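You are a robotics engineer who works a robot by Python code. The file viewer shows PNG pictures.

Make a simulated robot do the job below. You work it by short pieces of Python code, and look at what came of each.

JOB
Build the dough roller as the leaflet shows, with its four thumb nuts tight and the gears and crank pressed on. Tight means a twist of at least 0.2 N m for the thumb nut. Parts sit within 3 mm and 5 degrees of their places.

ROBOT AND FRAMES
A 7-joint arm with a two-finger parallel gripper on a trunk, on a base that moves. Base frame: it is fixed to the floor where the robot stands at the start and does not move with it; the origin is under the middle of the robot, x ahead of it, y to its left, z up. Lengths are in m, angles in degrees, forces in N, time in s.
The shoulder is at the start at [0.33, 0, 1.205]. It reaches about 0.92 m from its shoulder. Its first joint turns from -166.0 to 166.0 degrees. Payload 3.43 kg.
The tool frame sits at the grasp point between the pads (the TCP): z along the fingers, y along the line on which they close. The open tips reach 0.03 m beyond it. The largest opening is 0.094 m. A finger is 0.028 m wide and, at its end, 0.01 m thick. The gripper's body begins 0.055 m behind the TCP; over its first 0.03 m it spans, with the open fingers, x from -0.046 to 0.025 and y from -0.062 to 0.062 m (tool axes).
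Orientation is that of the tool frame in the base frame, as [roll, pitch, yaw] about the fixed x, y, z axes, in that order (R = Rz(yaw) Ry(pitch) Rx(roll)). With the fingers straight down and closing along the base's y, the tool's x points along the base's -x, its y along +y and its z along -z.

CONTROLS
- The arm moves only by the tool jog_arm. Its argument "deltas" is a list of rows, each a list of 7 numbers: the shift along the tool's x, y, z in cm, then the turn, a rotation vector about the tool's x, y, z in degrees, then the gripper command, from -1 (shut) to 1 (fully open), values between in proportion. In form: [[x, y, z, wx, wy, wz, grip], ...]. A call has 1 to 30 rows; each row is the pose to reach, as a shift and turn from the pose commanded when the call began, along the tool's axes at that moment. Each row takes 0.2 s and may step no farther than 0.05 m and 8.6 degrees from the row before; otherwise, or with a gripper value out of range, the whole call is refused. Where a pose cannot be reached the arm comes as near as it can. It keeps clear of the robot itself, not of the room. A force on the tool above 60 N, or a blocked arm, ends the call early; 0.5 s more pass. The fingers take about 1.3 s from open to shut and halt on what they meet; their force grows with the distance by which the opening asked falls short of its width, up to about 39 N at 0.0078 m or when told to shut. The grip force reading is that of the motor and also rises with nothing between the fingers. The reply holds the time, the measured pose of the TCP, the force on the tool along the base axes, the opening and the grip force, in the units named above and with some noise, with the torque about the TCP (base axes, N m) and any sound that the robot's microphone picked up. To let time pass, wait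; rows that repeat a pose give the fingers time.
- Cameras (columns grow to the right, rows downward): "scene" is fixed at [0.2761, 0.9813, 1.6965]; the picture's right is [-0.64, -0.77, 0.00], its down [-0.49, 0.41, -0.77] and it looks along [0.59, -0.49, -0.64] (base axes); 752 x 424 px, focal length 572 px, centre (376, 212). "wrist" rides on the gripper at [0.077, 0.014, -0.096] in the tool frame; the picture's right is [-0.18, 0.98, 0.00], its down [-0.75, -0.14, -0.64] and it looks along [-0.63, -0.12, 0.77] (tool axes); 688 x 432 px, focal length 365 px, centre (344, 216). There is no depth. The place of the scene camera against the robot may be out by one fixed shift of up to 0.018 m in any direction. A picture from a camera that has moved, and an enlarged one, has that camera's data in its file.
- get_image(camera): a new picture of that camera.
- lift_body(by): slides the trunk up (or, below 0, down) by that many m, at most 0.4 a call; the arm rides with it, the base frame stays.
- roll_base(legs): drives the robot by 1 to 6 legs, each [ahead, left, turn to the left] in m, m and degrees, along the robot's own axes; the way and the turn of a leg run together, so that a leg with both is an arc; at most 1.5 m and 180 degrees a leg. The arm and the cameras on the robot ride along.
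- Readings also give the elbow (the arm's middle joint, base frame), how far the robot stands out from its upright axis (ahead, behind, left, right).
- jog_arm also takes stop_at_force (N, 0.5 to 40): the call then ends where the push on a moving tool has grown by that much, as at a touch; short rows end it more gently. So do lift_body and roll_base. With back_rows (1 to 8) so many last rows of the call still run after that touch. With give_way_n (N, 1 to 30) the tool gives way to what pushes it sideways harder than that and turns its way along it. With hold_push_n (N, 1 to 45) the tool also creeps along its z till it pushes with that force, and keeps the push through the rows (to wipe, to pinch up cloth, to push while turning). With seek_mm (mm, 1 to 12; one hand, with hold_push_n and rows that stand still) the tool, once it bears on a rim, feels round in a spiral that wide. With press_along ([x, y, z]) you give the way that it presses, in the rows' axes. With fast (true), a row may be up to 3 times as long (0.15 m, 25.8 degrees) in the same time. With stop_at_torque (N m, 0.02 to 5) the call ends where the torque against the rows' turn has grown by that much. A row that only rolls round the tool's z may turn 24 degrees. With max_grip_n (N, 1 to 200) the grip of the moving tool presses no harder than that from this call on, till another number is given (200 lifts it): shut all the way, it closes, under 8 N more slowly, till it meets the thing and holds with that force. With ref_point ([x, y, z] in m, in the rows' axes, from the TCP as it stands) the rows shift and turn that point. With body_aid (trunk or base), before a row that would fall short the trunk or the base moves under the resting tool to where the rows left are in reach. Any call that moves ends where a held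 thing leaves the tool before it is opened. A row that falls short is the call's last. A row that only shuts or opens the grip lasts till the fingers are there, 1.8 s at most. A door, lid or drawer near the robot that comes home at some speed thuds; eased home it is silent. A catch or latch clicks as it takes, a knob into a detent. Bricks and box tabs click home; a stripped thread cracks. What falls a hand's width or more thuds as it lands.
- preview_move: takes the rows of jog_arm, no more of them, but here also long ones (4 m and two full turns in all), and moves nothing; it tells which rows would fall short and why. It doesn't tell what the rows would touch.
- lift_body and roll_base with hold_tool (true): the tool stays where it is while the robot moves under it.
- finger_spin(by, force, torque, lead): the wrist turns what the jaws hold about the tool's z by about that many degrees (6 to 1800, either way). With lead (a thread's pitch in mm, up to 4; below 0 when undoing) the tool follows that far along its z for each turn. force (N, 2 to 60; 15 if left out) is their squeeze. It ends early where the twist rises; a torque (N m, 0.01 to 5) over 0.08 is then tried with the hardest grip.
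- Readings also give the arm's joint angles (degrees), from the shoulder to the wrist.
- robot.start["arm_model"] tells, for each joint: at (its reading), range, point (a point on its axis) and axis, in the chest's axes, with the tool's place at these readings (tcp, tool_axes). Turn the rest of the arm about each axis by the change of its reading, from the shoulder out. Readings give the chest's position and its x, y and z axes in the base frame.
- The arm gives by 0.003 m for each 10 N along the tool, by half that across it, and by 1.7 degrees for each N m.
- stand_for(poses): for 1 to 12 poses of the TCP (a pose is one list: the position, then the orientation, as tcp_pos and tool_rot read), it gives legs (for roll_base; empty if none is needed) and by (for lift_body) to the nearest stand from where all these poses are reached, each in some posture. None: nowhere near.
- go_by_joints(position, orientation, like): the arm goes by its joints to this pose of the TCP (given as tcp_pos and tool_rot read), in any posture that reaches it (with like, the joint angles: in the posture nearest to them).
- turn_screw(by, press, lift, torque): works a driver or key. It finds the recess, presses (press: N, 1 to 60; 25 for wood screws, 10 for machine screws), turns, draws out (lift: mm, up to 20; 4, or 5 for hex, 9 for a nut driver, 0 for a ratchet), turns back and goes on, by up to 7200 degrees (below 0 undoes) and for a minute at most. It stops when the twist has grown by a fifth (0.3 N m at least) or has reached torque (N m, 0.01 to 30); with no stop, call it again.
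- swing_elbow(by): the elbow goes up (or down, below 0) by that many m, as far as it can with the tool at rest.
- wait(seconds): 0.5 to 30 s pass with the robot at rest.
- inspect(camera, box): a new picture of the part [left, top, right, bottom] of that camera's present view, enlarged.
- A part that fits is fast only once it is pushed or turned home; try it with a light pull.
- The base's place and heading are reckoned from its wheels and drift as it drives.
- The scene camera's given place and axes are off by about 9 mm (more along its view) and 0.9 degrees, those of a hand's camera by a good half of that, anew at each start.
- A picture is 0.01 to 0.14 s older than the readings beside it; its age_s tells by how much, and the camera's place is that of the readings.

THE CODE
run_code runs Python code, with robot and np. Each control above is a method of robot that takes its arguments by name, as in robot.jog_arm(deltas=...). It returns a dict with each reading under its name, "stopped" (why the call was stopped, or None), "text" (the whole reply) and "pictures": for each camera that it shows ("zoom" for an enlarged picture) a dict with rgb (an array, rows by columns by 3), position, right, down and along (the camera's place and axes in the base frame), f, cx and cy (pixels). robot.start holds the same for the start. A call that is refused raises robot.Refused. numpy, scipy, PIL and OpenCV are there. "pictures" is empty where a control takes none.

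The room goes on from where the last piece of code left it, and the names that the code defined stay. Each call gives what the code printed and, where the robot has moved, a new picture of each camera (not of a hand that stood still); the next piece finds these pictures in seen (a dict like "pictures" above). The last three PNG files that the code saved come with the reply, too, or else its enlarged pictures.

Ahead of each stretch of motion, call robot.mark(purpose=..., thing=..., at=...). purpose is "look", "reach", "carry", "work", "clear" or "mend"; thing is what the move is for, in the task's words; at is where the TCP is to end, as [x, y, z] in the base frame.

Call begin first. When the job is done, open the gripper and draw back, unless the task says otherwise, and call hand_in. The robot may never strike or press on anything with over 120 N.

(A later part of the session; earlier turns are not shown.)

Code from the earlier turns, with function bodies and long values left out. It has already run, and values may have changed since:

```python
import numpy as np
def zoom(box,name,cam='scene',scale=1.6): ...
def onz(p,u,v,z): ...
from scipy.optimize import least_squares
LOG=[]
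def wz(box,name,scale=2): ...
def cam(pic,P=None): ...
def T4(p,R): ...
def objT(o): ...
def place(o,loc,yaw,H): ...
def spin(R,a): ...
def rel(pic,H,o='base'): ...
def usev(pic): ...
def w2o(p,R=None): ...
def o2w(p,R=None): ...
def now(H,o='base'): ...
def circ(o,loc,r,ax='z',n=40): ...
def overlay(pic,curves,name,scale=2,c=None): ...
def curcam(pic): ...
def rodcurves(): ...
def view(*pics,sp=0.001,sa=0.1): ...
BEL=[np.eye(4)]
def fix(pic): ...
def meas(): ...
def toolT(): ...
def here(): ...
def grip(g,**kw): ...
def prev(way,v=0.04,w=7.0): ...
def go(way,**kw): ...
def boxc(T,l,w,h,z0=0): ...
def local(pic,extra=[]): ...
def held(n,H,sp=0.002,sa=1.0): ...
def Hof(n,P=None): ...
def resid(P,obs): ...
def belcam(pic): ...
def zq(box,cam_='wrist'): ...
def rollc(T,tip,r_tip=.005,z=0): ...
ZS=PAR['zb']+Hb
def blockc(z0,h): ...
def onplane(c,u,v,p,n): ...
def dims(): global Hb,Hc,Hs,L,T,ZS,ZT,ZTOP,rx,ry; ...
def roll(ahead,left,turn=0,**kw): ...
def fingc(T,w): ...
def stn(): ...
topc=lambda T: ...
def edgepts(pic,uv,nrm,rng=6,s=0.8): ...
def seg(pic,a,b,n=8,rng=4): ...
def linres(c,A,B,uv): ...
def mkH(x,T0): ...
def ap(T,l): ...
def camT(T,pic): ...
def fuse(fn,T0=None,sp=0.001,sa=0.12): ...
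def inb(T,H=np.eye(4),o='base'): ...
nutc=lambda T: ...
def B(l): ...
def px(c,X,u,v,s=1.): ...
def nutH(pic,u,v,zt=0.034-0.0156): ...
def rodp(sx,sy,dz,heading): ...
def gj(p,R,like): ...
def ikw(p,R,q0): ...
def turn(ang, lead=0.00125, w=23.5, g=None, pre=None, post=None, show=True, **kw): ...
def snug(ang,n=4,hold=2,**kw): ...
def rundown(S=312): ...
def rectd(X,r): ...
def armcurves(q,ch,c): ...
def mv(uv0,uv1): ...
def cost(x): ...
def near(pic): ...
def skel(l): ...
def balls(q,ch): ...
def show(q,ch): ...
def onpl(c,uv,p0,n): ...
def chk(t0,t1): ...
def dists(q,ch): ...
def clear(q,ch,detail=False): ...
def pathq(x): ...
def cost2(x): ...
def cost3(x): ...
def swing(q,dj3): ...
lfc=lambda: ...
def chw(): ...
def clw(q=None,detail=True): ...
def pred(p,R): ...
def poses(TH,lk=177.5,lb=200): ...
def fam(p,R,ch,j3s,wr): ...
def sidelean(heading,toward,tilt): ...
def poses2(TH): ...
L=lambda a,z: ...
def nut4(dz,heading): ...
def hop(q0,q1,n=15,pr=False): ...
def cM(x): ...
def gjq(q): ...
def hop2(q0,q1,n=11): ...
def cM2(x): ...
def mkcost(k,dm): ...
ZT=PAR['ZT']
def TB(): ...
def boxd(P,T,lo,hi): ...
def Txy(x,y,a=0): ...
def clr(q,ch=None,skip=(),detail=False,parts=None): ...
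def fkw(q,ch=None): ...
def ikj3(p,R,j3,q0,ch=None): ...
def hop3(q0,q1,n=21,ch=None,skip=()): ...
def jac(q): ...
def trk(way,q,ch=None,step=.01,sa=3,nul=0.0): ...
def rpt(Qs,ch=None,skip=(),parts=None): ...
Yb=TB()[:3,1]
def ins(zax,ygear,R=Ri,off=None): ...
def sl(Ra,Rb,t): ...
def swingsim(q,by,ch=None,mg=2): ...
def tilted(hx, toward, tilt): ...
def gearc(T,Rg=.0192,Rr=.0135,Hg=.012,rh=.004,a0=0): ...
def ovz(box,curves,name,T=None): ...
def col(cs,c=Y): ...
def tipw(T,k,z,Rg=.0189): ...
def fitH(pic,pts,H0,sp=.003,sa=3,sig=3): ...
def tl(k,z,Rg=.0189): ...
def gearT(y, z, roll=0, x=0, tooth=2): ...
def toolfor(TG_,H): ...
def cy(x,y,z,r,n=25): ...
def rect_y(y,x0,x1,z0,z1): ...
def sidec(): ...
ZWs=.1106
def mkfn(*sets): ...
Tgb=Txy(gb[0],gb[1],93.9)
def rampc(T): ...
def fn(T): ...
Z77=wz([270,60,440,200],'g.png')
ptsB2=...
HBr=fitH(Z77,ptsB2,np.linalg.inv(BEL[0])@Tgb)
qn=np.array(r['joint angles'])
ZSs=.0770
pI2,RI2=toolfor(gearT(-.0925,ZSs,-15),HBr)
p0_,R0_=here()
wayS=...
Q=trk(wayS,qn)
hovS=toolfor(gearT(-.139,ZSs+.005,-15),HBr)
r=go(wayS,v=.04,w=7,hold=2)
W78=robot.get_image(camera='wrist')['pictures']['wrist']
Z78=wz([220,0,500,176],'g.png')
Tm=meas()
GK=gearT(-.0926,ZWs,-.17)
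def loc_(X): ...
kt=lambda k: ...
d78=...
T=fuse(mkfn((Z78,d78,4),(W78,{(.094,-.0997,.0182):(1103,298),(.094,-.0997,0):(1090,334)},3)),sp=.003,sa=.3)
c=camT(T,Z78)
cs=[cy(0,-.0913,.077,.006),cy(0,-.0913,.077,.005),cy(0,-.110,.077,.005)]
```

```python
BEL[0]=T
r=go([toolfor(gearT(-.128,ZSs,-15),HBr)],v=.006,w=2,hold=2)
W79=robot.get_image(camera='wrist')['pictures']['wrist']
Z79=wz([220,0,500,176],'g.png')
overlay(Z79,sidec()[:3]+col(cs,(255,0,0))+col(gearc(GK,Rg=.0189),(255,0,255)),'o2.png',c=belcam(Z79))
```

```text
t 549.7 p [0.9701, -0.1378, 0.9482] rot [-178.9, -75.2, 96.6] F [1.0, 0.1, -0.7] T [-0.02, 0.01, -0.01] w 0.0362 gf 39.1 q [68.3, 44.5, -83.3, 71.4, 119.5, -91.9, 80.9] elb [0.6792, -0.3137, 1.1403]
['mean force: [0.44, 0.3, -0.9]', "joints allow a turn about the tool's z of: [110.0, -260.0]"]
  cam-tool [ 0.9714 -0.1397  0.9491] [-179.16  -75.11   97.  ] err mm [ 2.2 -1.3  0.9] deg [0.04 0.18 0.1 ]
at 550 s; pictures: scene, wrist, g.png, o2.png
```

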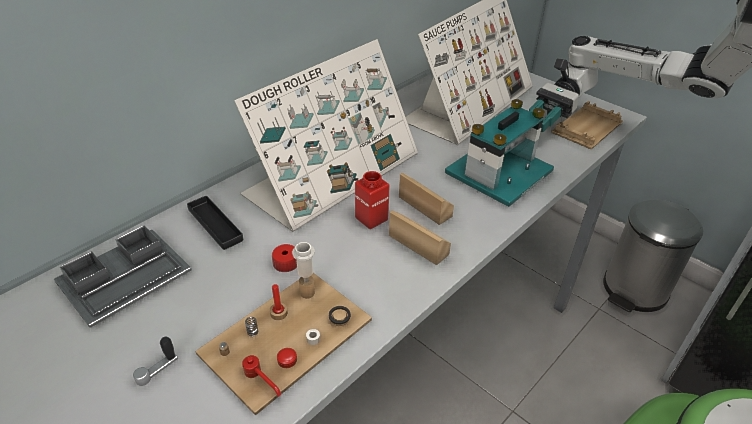

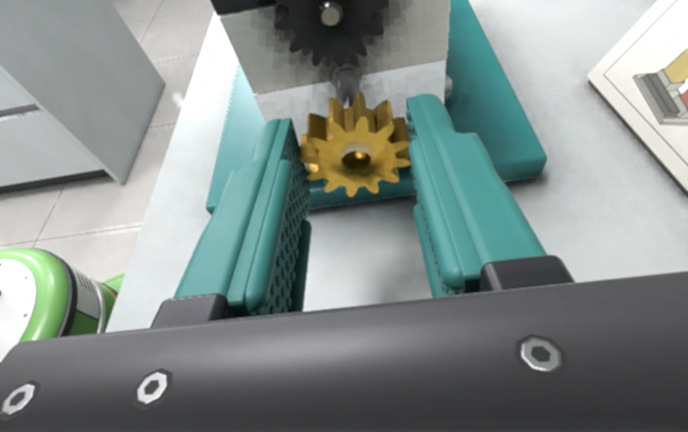

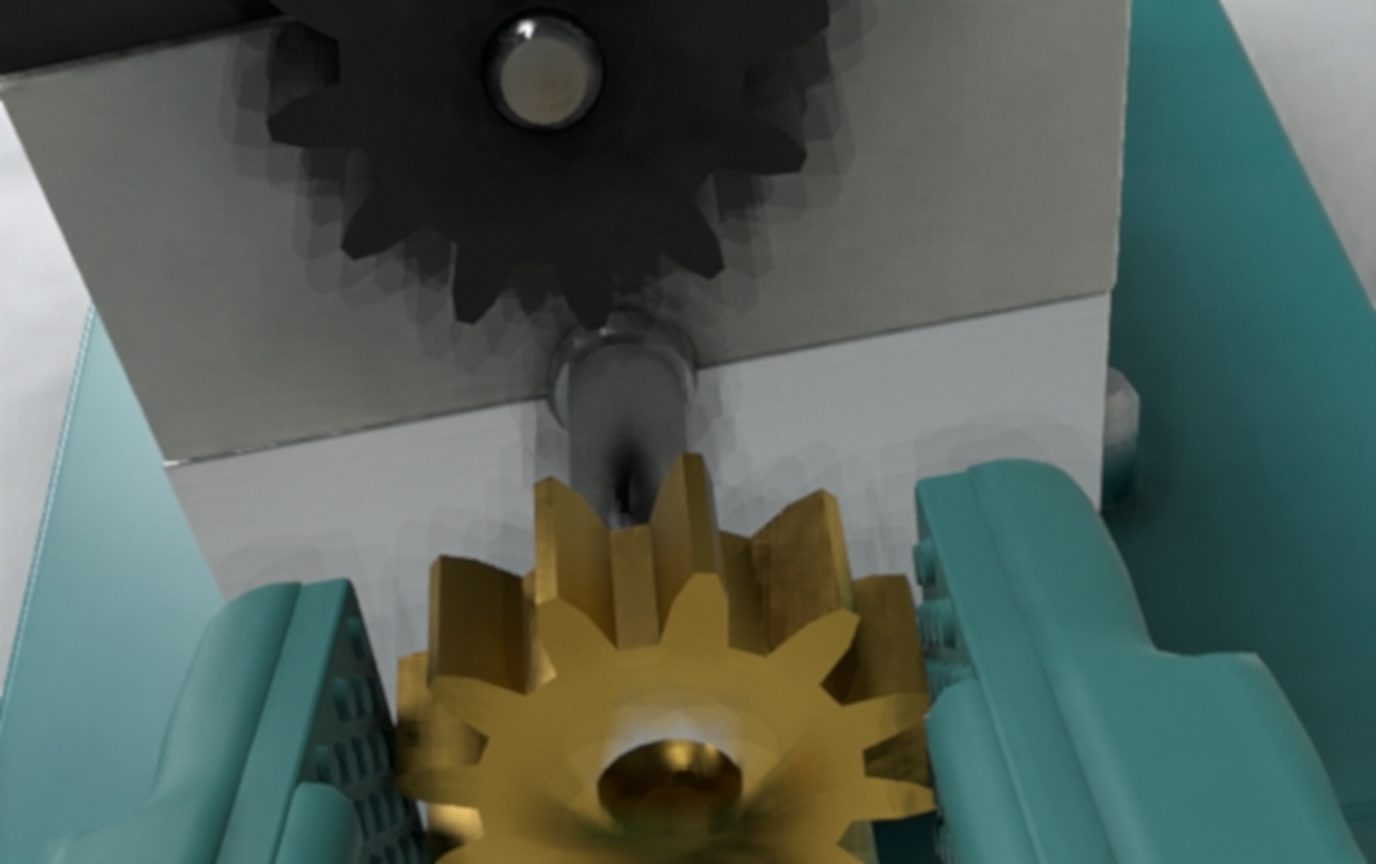

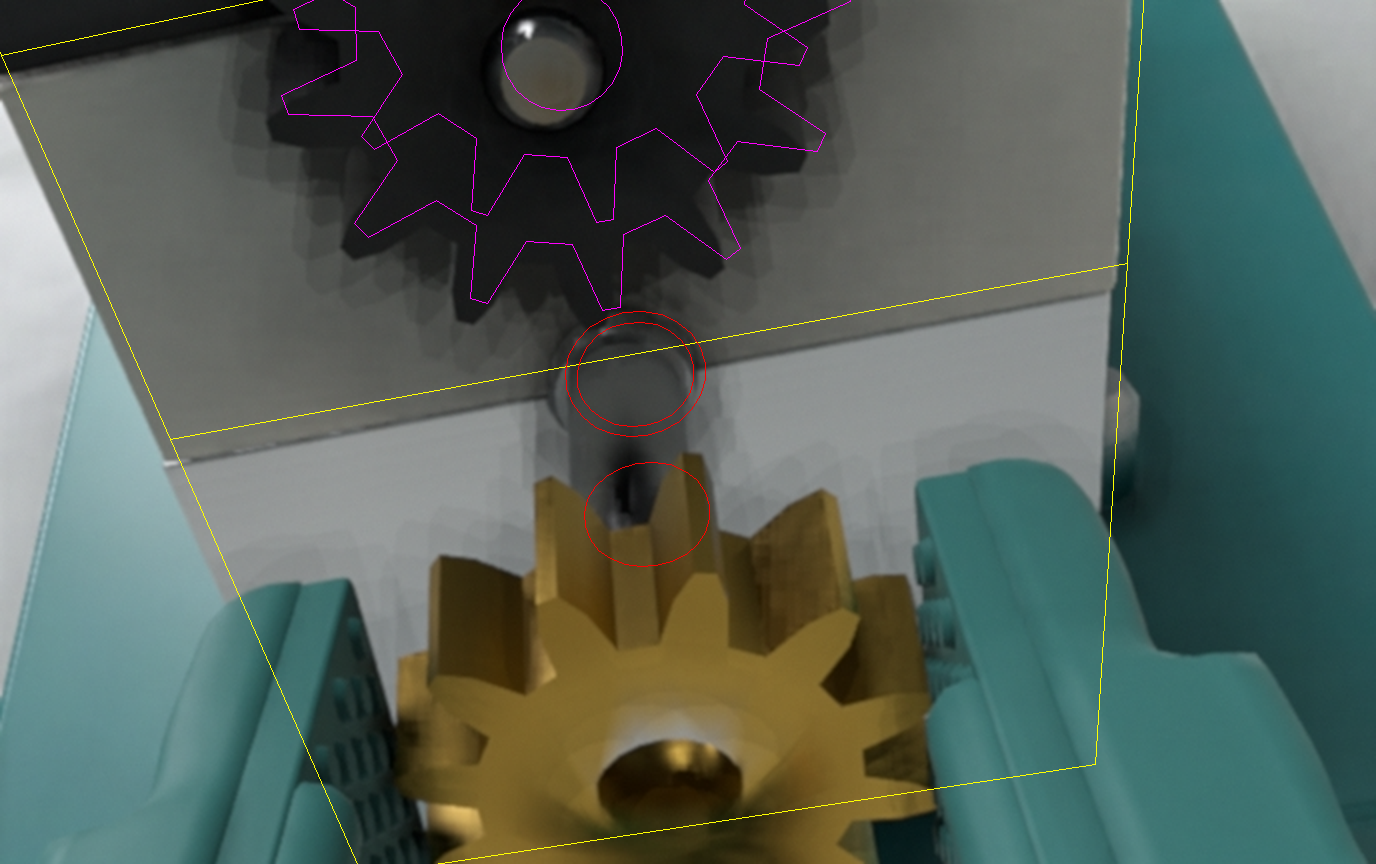

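```python
d79={kt(8):(594,327),kt(7):(466,321),kt(6):(347,253),kt(5):(269,130),kt(9):(717,273),kt(10):(803,163),(0,-.1048,ZWs):(544,79),(-.0412,-.089,.0770):(164,462),(.0420,-.089,.0770):(1114,290),(0,-.0913,.0771):(623,388)}
T=fuse(mkfn((Z79,d79,4),(W79,{(.094,-.0997,.0182):(1096,317),(.094,-.0997,0):(1084,353),(-.094,-.0997,.0182):(412,417)},3)),sp=.003,sa=.3)
G=inb(T,HBr); G=inb(meas(),HBr)
```

```text
fuse [-0.   0.1  1. ] [-0.02  0.03 -0.03] [ 0.2  0.2 -0.2  0.1  0.1 -0.   0.3  0.1 -0.2  0.1 -0.3  0.2 -0.1 -0.3  0.6 -0.2 -0.1 -0.6 -0.1  0.4  0.6 -0.7 -0.4  1.1 -1.  -0.2]
in base [   1.4 -128.4   78.6] [ 90.09 -14.75  -0.03]
in base [   1.4 -128.5   77.6] [ 90.11 -14.79  -0.01]
at 550 s; pictures: none, as the robot has not moved
```

```python
BEL[0]=T
ZSs=.0771
robot.mark(purpose='work',thing='brass gear',at=pI2.tolist())
r=go([toolfor(gearT(-.1268,ZSs,-15),HBr),toolfor(gearT(-.1255,ZSs,-15),HBr),toolfor(gearT(-.108,ZSs,-15),HBr)],v=.0025,w=2,blend=.0005,hold=1,stop_at_force=6)
print(r['stopped']); G=inb(meas(),HBr)
print('F in base',np.array(r['contact_force'])@TB()[:3,:3])
Z80=wz([250,10,470,200],'g.png')
```

```text
t 552.3 p [0.9681, -0.1182, 0.9472] rot [-178.8, -75.1, 96.7] F [0.3, 0.5, -0.1] T [-0.04, -0.01, 0.01] w 0.0362 gf 39.4 q [69.4, 43.0, -84.6, 75.0, 118.3, -89.8, 82.8] elb [0.6741, -0.3056, 1.1305]
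["joints allow a turn about the tool's z of: [110.0, -260.0]"]
  cam-tool [ 0.9671 -0.1189  0.9468] [-178.89  -75.     96.81] err mm [ 0.5 -0.3 -1.4] deg [-0.08  0.24  0.17]
None
in base [   0.9 -108.1   75.9] [ 90.   -14.74   0.16]
F in base [ 0.359   0.4595 -0.1   ]
at 552 s; pictures: scene, wrist, g.png
```

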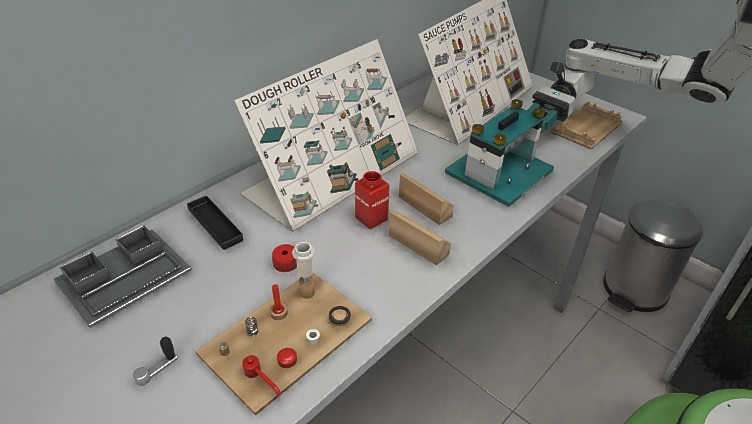

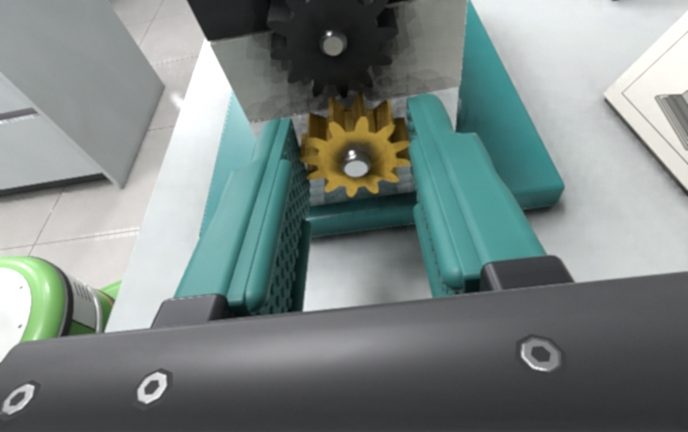

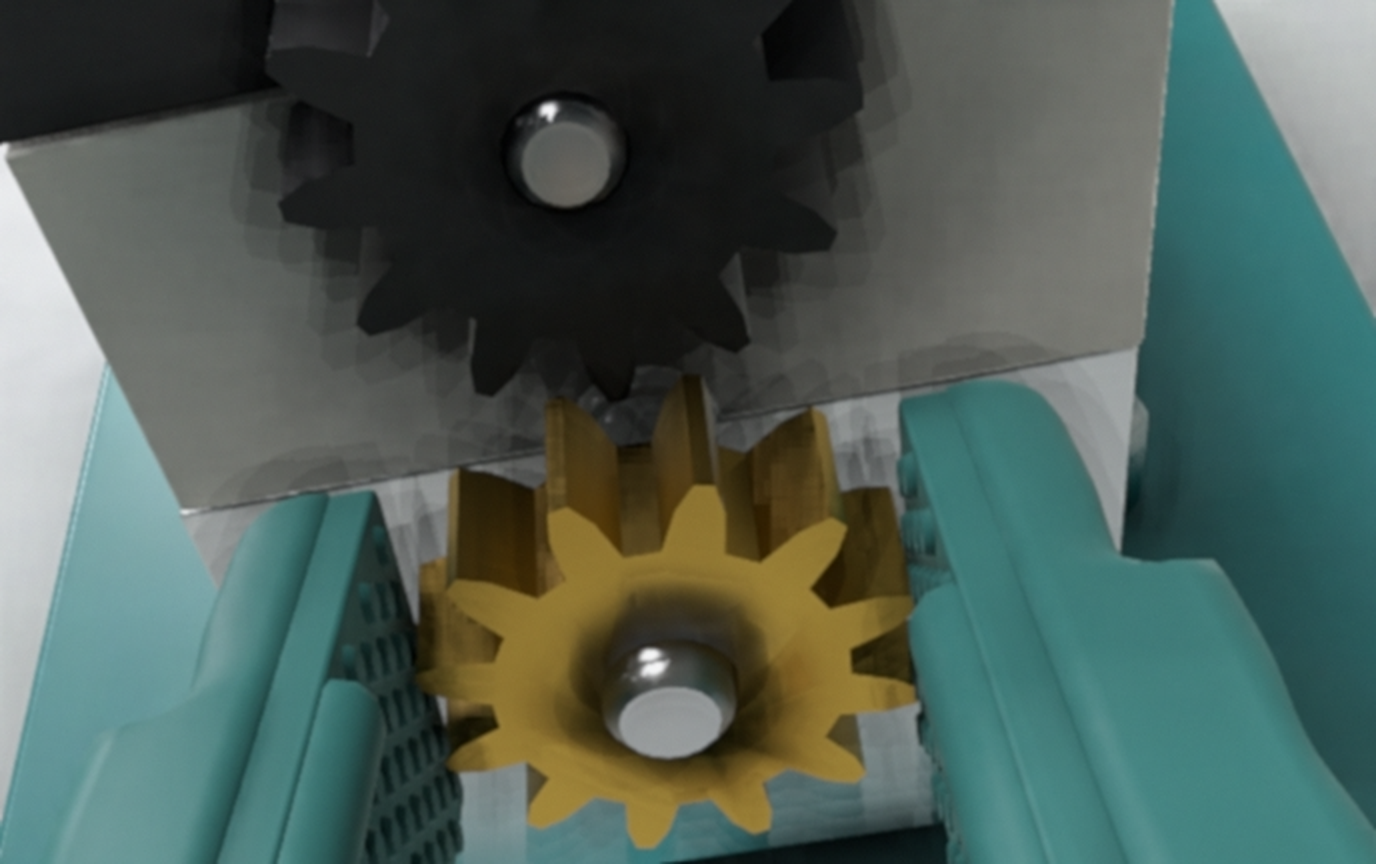

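```python
r=go([toolfor(gearT(-.0915,ZSs,-15),HBr)],v=.003,w=2,hold=1,stop_at_force=10)
print(r['stopped']); G=inb(meas(),HBr)
print('F in base',np.array(r['contact_force'])@TB()[:3,:3])
Z81=wz([250,10,470,200],'g.png')
```

```text
t 554.3 p [0.965, -0.1034, 0.9468] rot [-178.8, -75.1, 96.7] F [0.6, -1.0, -1.3] T [-0.04, -0.01, 0.01] w 0.0362 gf 39.5 q [70.0, 41.9, -85.5, 77.6, 117.3, -88.3, 84.4] elb [0.6724, -0.302, 1.1263]
["joints allow a turn about the tool's z of: [110.0, -260.0]"]
  cam-tool [ 0.9655 -0.1024  0.9468] [-179.03  -74.95   96.76] err mm [ 1.  -0.1 -1.4] deg [-0.12  0.2  -0.02]
None
in base [  0.6 -92.3  75.7] [ 89.98 -14.76   0.07]
F in base [ 0.4729 -1.066  -1.3   ]
at 554 s; pictures: scene, wrist, g.png
```

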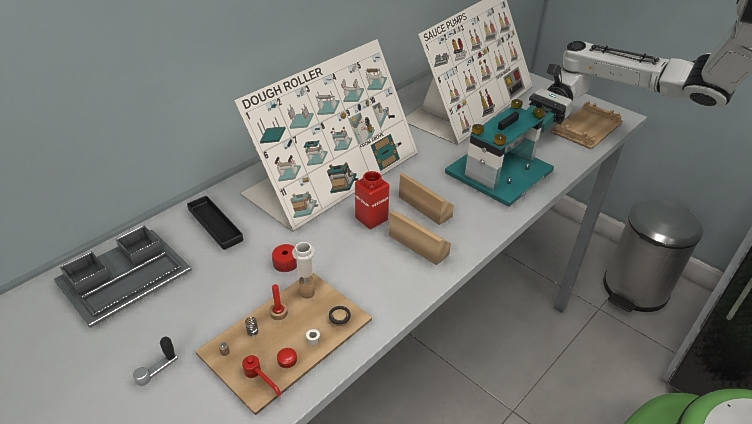

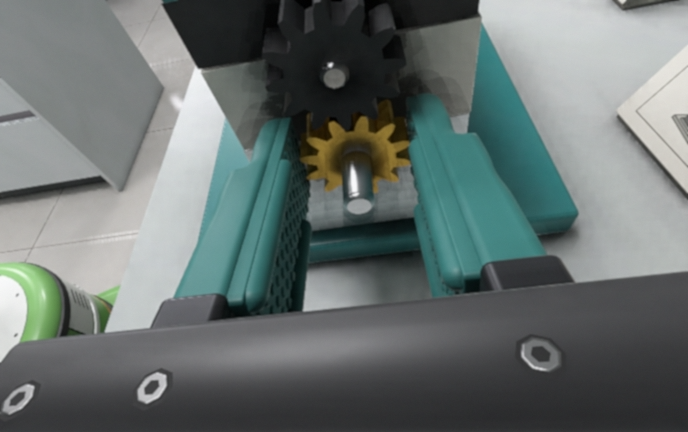

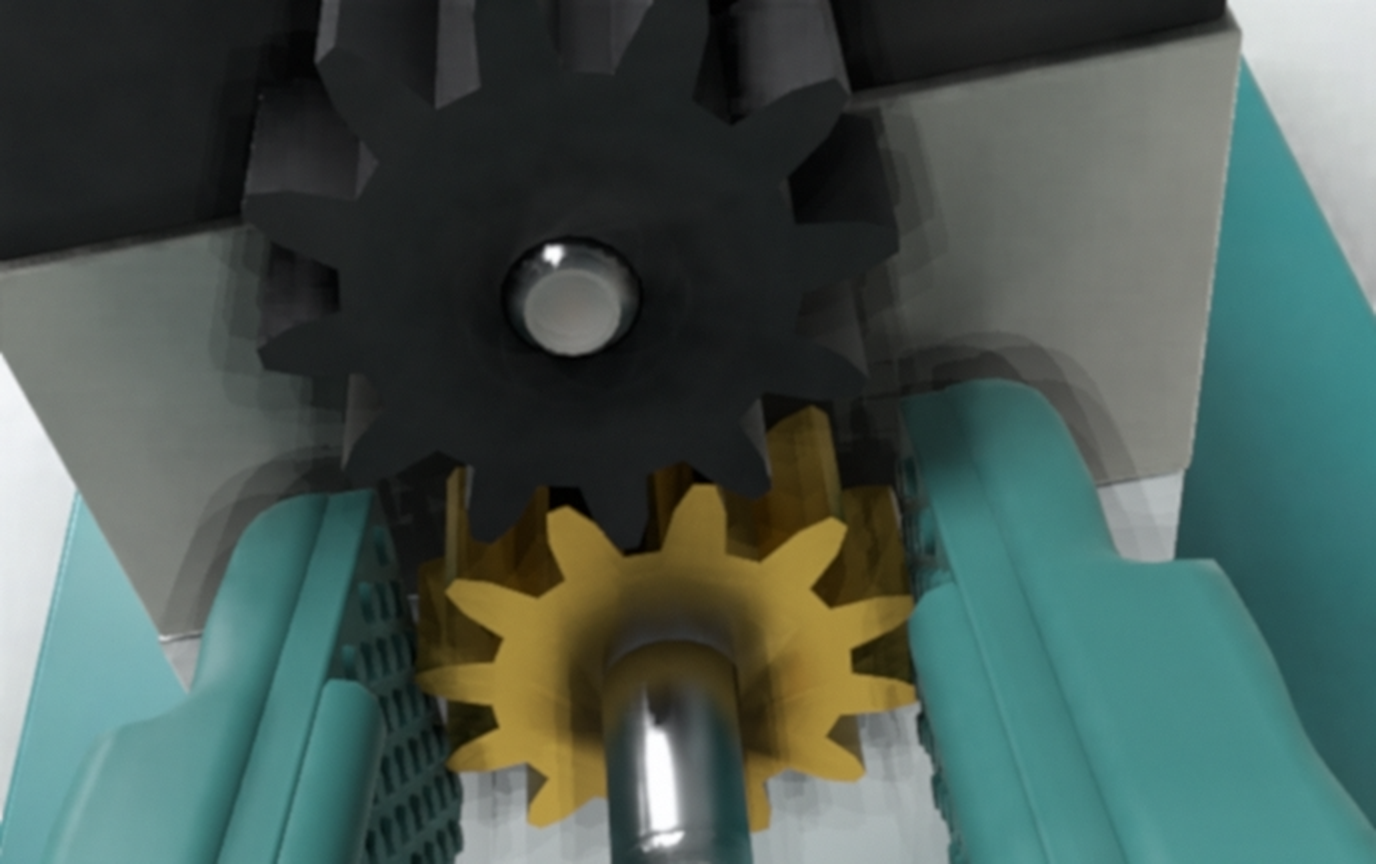

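```python
p_,R_=here()
r=go([(p_+Yb*.005,R_)],v=.0015,w=2,hold=1,stop_at_force=12)
print(r['stopped']); G=inb(meas(),HBr)
print('F in base',np.array(r['contact_force'])@TB()[:3,:3])
Z81=wz([250,10,470,200],'g.png')
```

```text
t 555.9 p [0.9641, -0.1008, 0.9474] rot [-179.0, -75.0, 96.7] F [-0.8, -8.6, 0.3] T [0.0, 0.03, 0.11] w 0.0362 gf 39.2 q [70.2, 42.5, -86.5, 77.9, 118.1, -87.4, 84.2] elb [0.6734, -0.3053, 1.1283]
["joints allow a turn about the tool's z of: [110.0, -260.0]", 'heard: snap']
  cam-tool [ 0.9655 -0.1031  0.9472] [-179.58  -75.     97.3 ] err mm [ 1.7 -5.8 -1. ] deg [-0.05  0.06 -0.01]
None
in base [  0.4 -91.3  76.2] [ 89.95 -14.86  -0.02]
F in base [-1.8481 -8.4371  0.3   ]
at 556 s; pictures: scene, wrist, g.png
```

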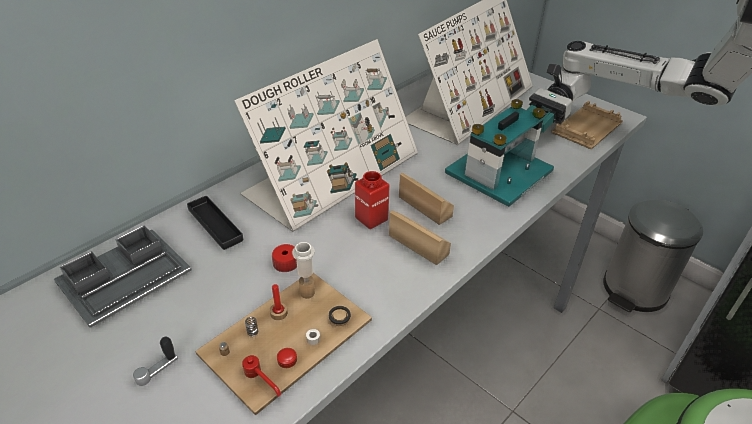

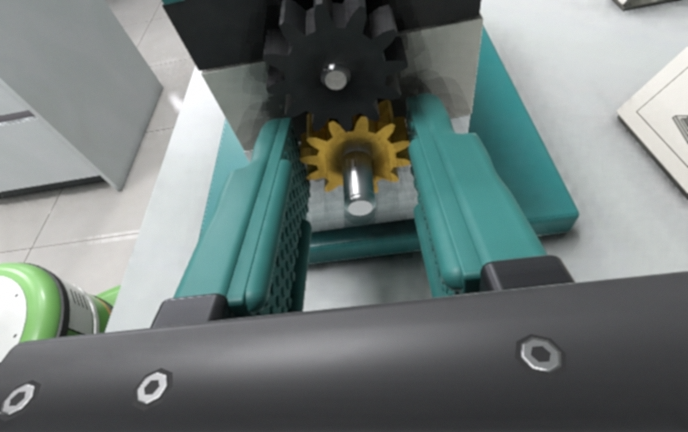

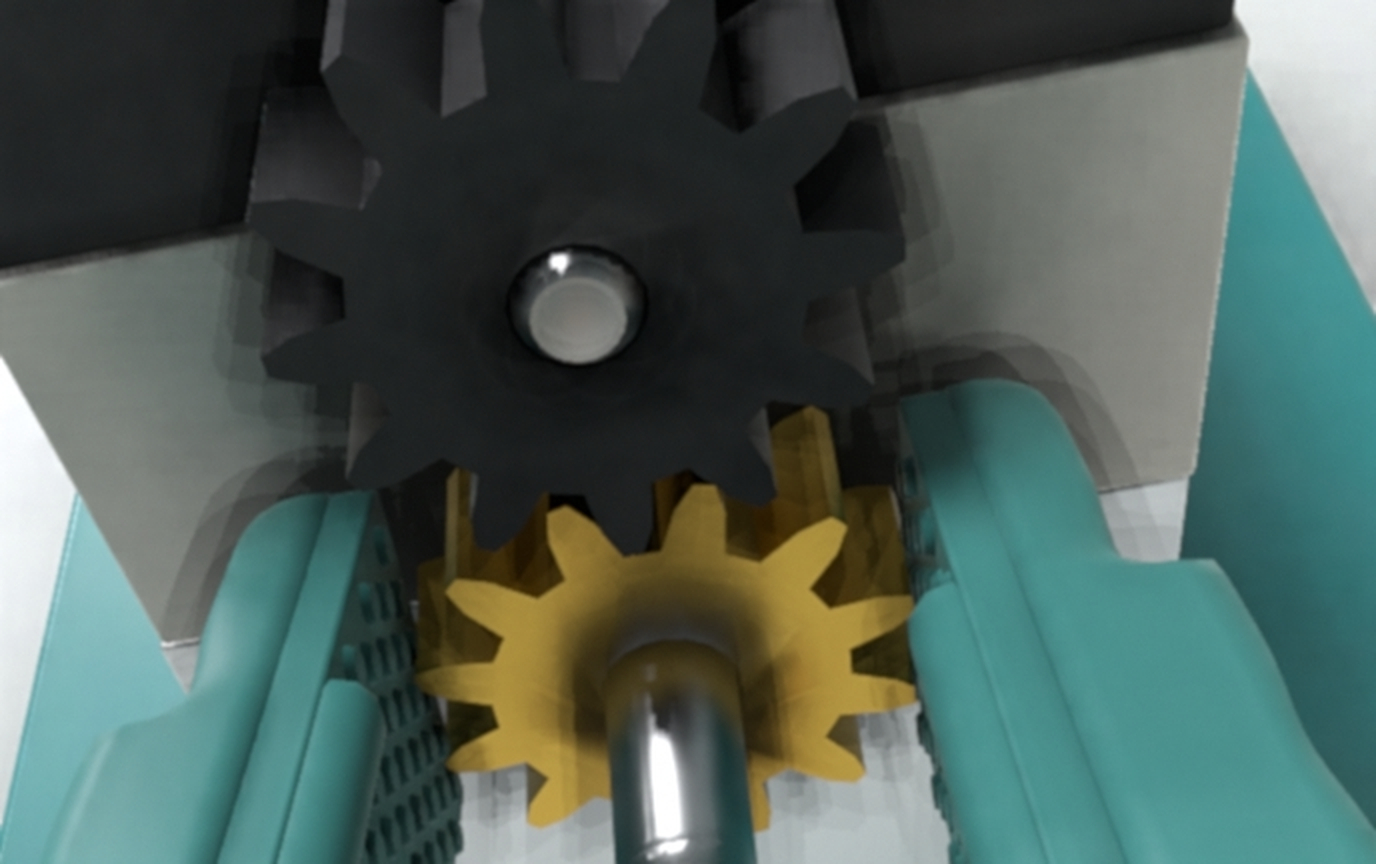

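```python
p_,R_=here()
r=go([(p_-Yb*.0095,R_)],v=.004,w=2,hold=2)
print(r['stopped']); G=inb(meas(),HBr)
print('F in base',np.array(r['contact_force'])@TB()[:3,:3])
zc_=zoom([120,325,200,395],'crank.png','scene',2)
```

```text
t 557.4 p [0.9653, -0.1038, 0.9474] rot [-178.8, -75.3, 96.6] F [0.3, 4.3, -1.8] T [-0.04, 0.03, -0.07] w 0.0362 gf 39.1 q [70.0, 42.6, -86.2, 77.3, 118.3, -88.0, 83.8] elb [0.672, -0.3035, 1.1265]
['mean force: [0.46, 4.33, -1.74]', "joints allow a turn about the tool's z of: [110.0, -260.0]"]
  cam-tool [ 0.9655 -0.105   0.9477] [-179.12  -75.18   96.95] err mm [ 0.5  1.7 -0.6] deg [0.11 0.2  0.08]
None
in base [  0.6 -93.8  76.5] [ 90.2  -14.77   0.01]
F in base [ 0.8248  4.2308 -1.8   ]
at 557 s; pictures: scene, wrist, crank.png
```

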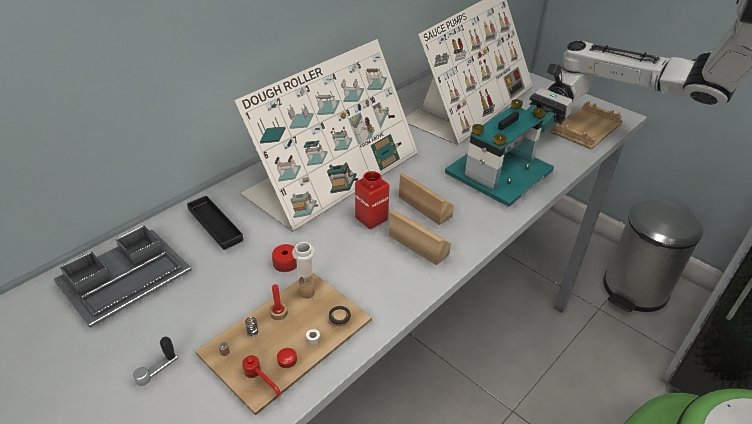

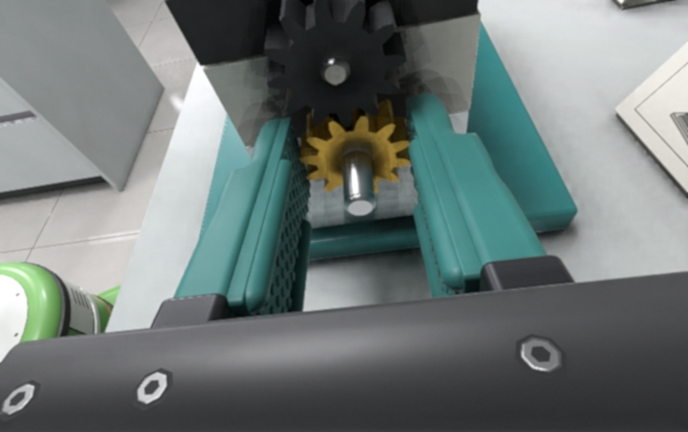

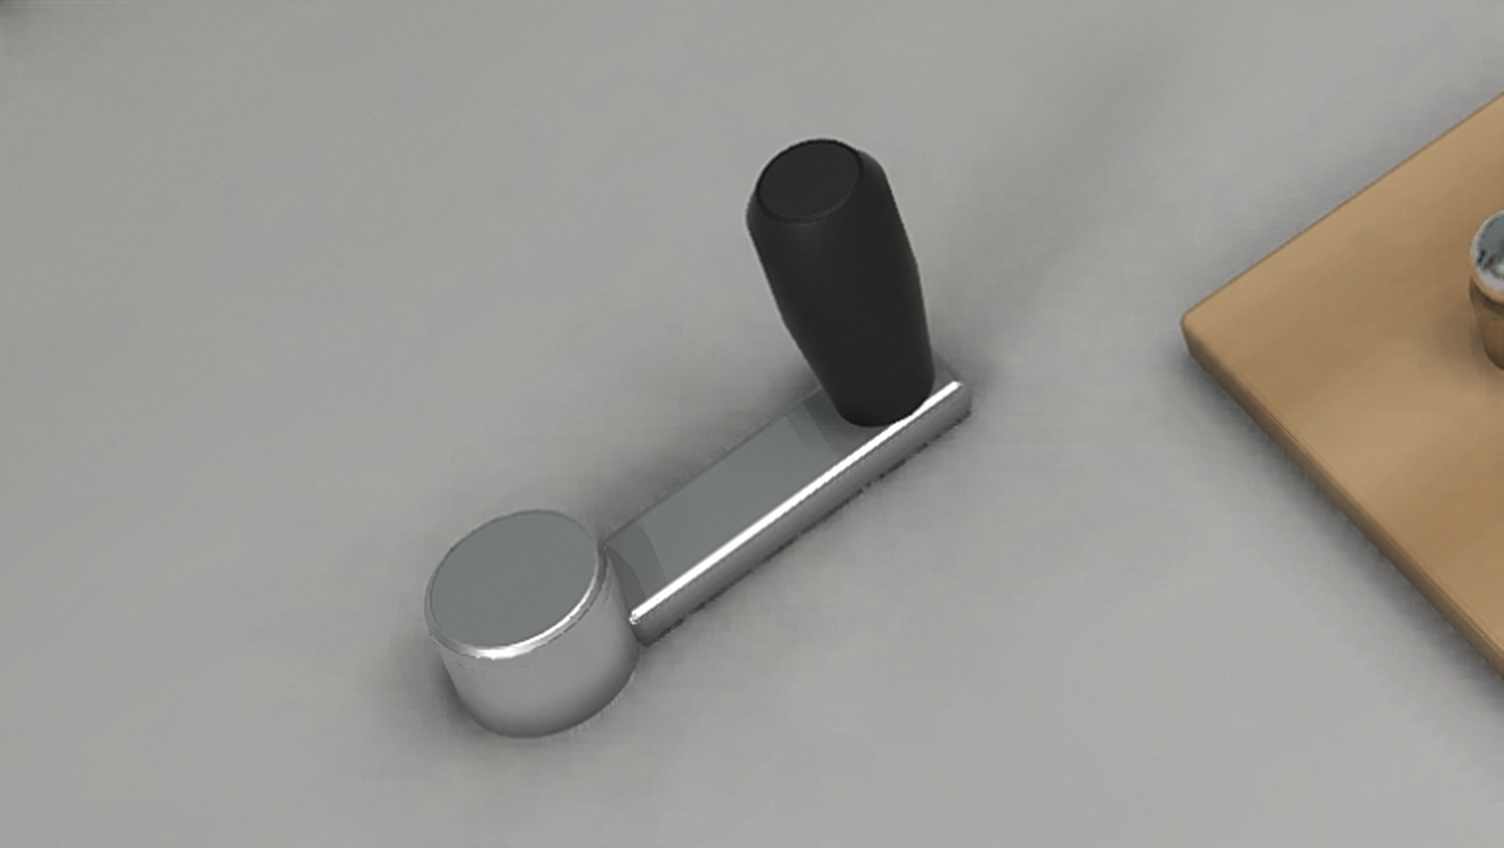

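```python
cs_=cam(zc_)
def crankc(T,Lc=.055,Rh_=.012,Hh=.020,wa=.007,ta=.006,Hk=.055):
    th=np.linspace(0,2*np.pi,33)
    ci=lambda x,r_,z: np.array([ap(T,[x+r_*np.cos(a),r_*np.sin(a),z]) for a in th])
    cs=[ci(0,Rh_,0),ci(0,Rh_,Hh),ci(Lc,.007,ta),ci(Lc,.007,Hk),ci(Lc,.009,Hk-.005)]
    for z in (0,ta): cs.append(np.array([ap(T,[x,y,z]) for x,y in [(.01,wa),(Lc+.008,wa),(Lc+.008,-wa),(.01,-wa)]]))
    return cs
def resc(x):
    T=Txy(x[0],x[1],x[2]); Lc,Hh,Hk,ta,wa=x[3:]
    o=[px(cs_,ap(T,[0,0,Hh]),516,581,2),px(cs_,ap(T,[0,0,0]),547,668,6),px(cs_,ap(T,[Lc,0,Hk]),809,180,2),px(cs_,ap(T,[Lc,0,ta]),884,386,4),
       px(cs_,ap(T,[.0098,-wa,0]),646,643,4),px(cs_,ap(T,[.0098,-wa,ta]),638,620,4),px(cs_,ap(T,[Lc+.008,-wa,0]),973,413,5),px(cs_,ap(T,[Lc+.008,wa,ta]),935,352,6),[(Hh-.02)/.0005,(ta-.006)/.001]]
    return np.concatenate(o)
s=least_squares(resc,[.924,.936,-82,.055,.02,.055,.006,.007],x_scale=[1e-3,1e-3,1,1e-3,1e-3,1e-3,1e-3,1e-3]); print(s.x,np.round(s.fun,1))
TC=Txy(*s.x[:3]); CR=dict(Lc=s.x[3],Hh=s.x[4],Hk=s.x[5],ta=s.x[6],wa=s.x[7])
overlay(zc_,col(crankc(TC,**CR)),'o.png',c=cs_)
print(onz(cs_,1183/2,320/2,ZT+.008))
```

```text
[  0.9273   0.9364 -81.797    0.0545   0.02     0.0562   0.006    0.0059] [ 0.5 -0.1  0.6 -0.3  0.4 -0.1  0.7  1.3 -0.7  0.2 -1.  -0.  -0.3 -0.2 -1.6 -1.1  0.1  0. ]
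[0.9195 0.8444 0.8696]
at 557 s; pictures: o.png
```

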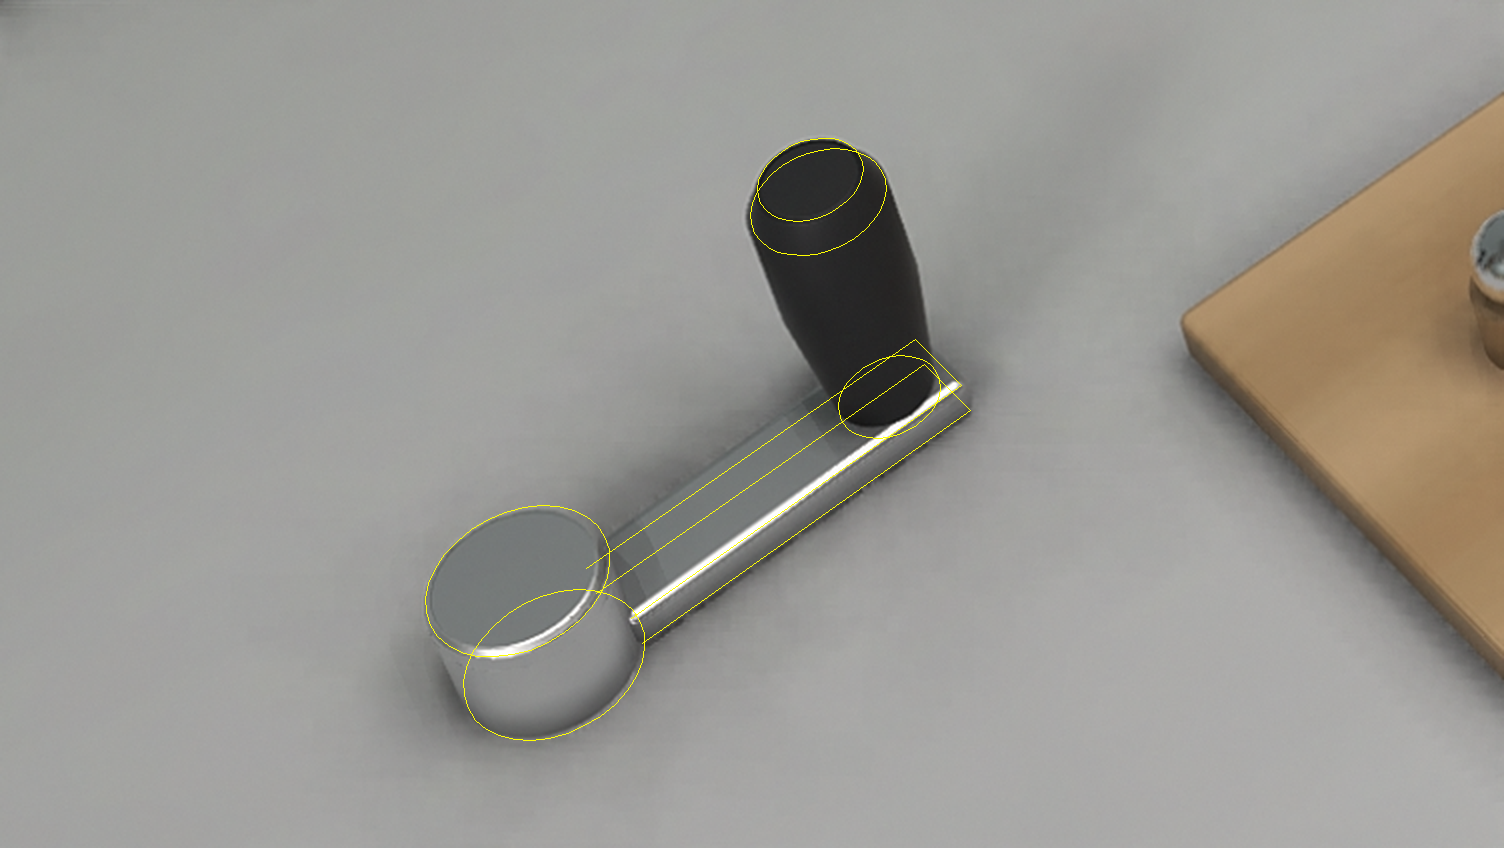

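```python
W82=robot.get_image(camera='wrist')['pictures']['wrist']
c=camT(meas(),W82)
Zc=wz([0,0,220,432],'g.png')
for uv in [(120,190),(165,88),(0,195),(0,199),(105,177)]:
    print(uv,onz(c,uv[0],uv[1],0.0))
print([ (k,l.get('robot x, y, heading')) for k,l in enumerate(LOG) if isinstance(l,dict) and k%12==0] if isinstance(LOG[0],dict) else type(LOG[0]))
```

```text
(120, 190) [-0.2676  0.7255  0.    ]
(165, 88) [-0.3378  1.4401  0.    ]
(0, 195) [-0.924   0.7361  0.    ]
(0, 199) [-0.9052  0.7116  0.    ]
(105, 177) [-0.3867  0.8076  0.    ]
[(0, [-0.0024, -0.0023, -0.0]), (12, [0.2719, -0.0753, -0.0]), (24, [0.272, -0.0753, -0.0]), (36, [0.272, -0.0753, -0.0]), (48, [0.2702, -0.0879, 0.2]), (60, [0.2702, -0.0879, 0.2]), (72, [0.2894, 0.3381, 0.0]), (84, [0.2894, 0.3381, 0.0]), (96, [0.2894, 0.3381, 0.0]), (108, [0.2894, 0.3381, 0.0]), (120, [0.2895, 0.338, 0.0]), (132, [0.2219, -0.0755, -0.3]), (144, [0.2238, -0.0741, -0.1]), (156, [0.2237, -0.0742, -0.1])]
at 557 s; pictures: g.png
```

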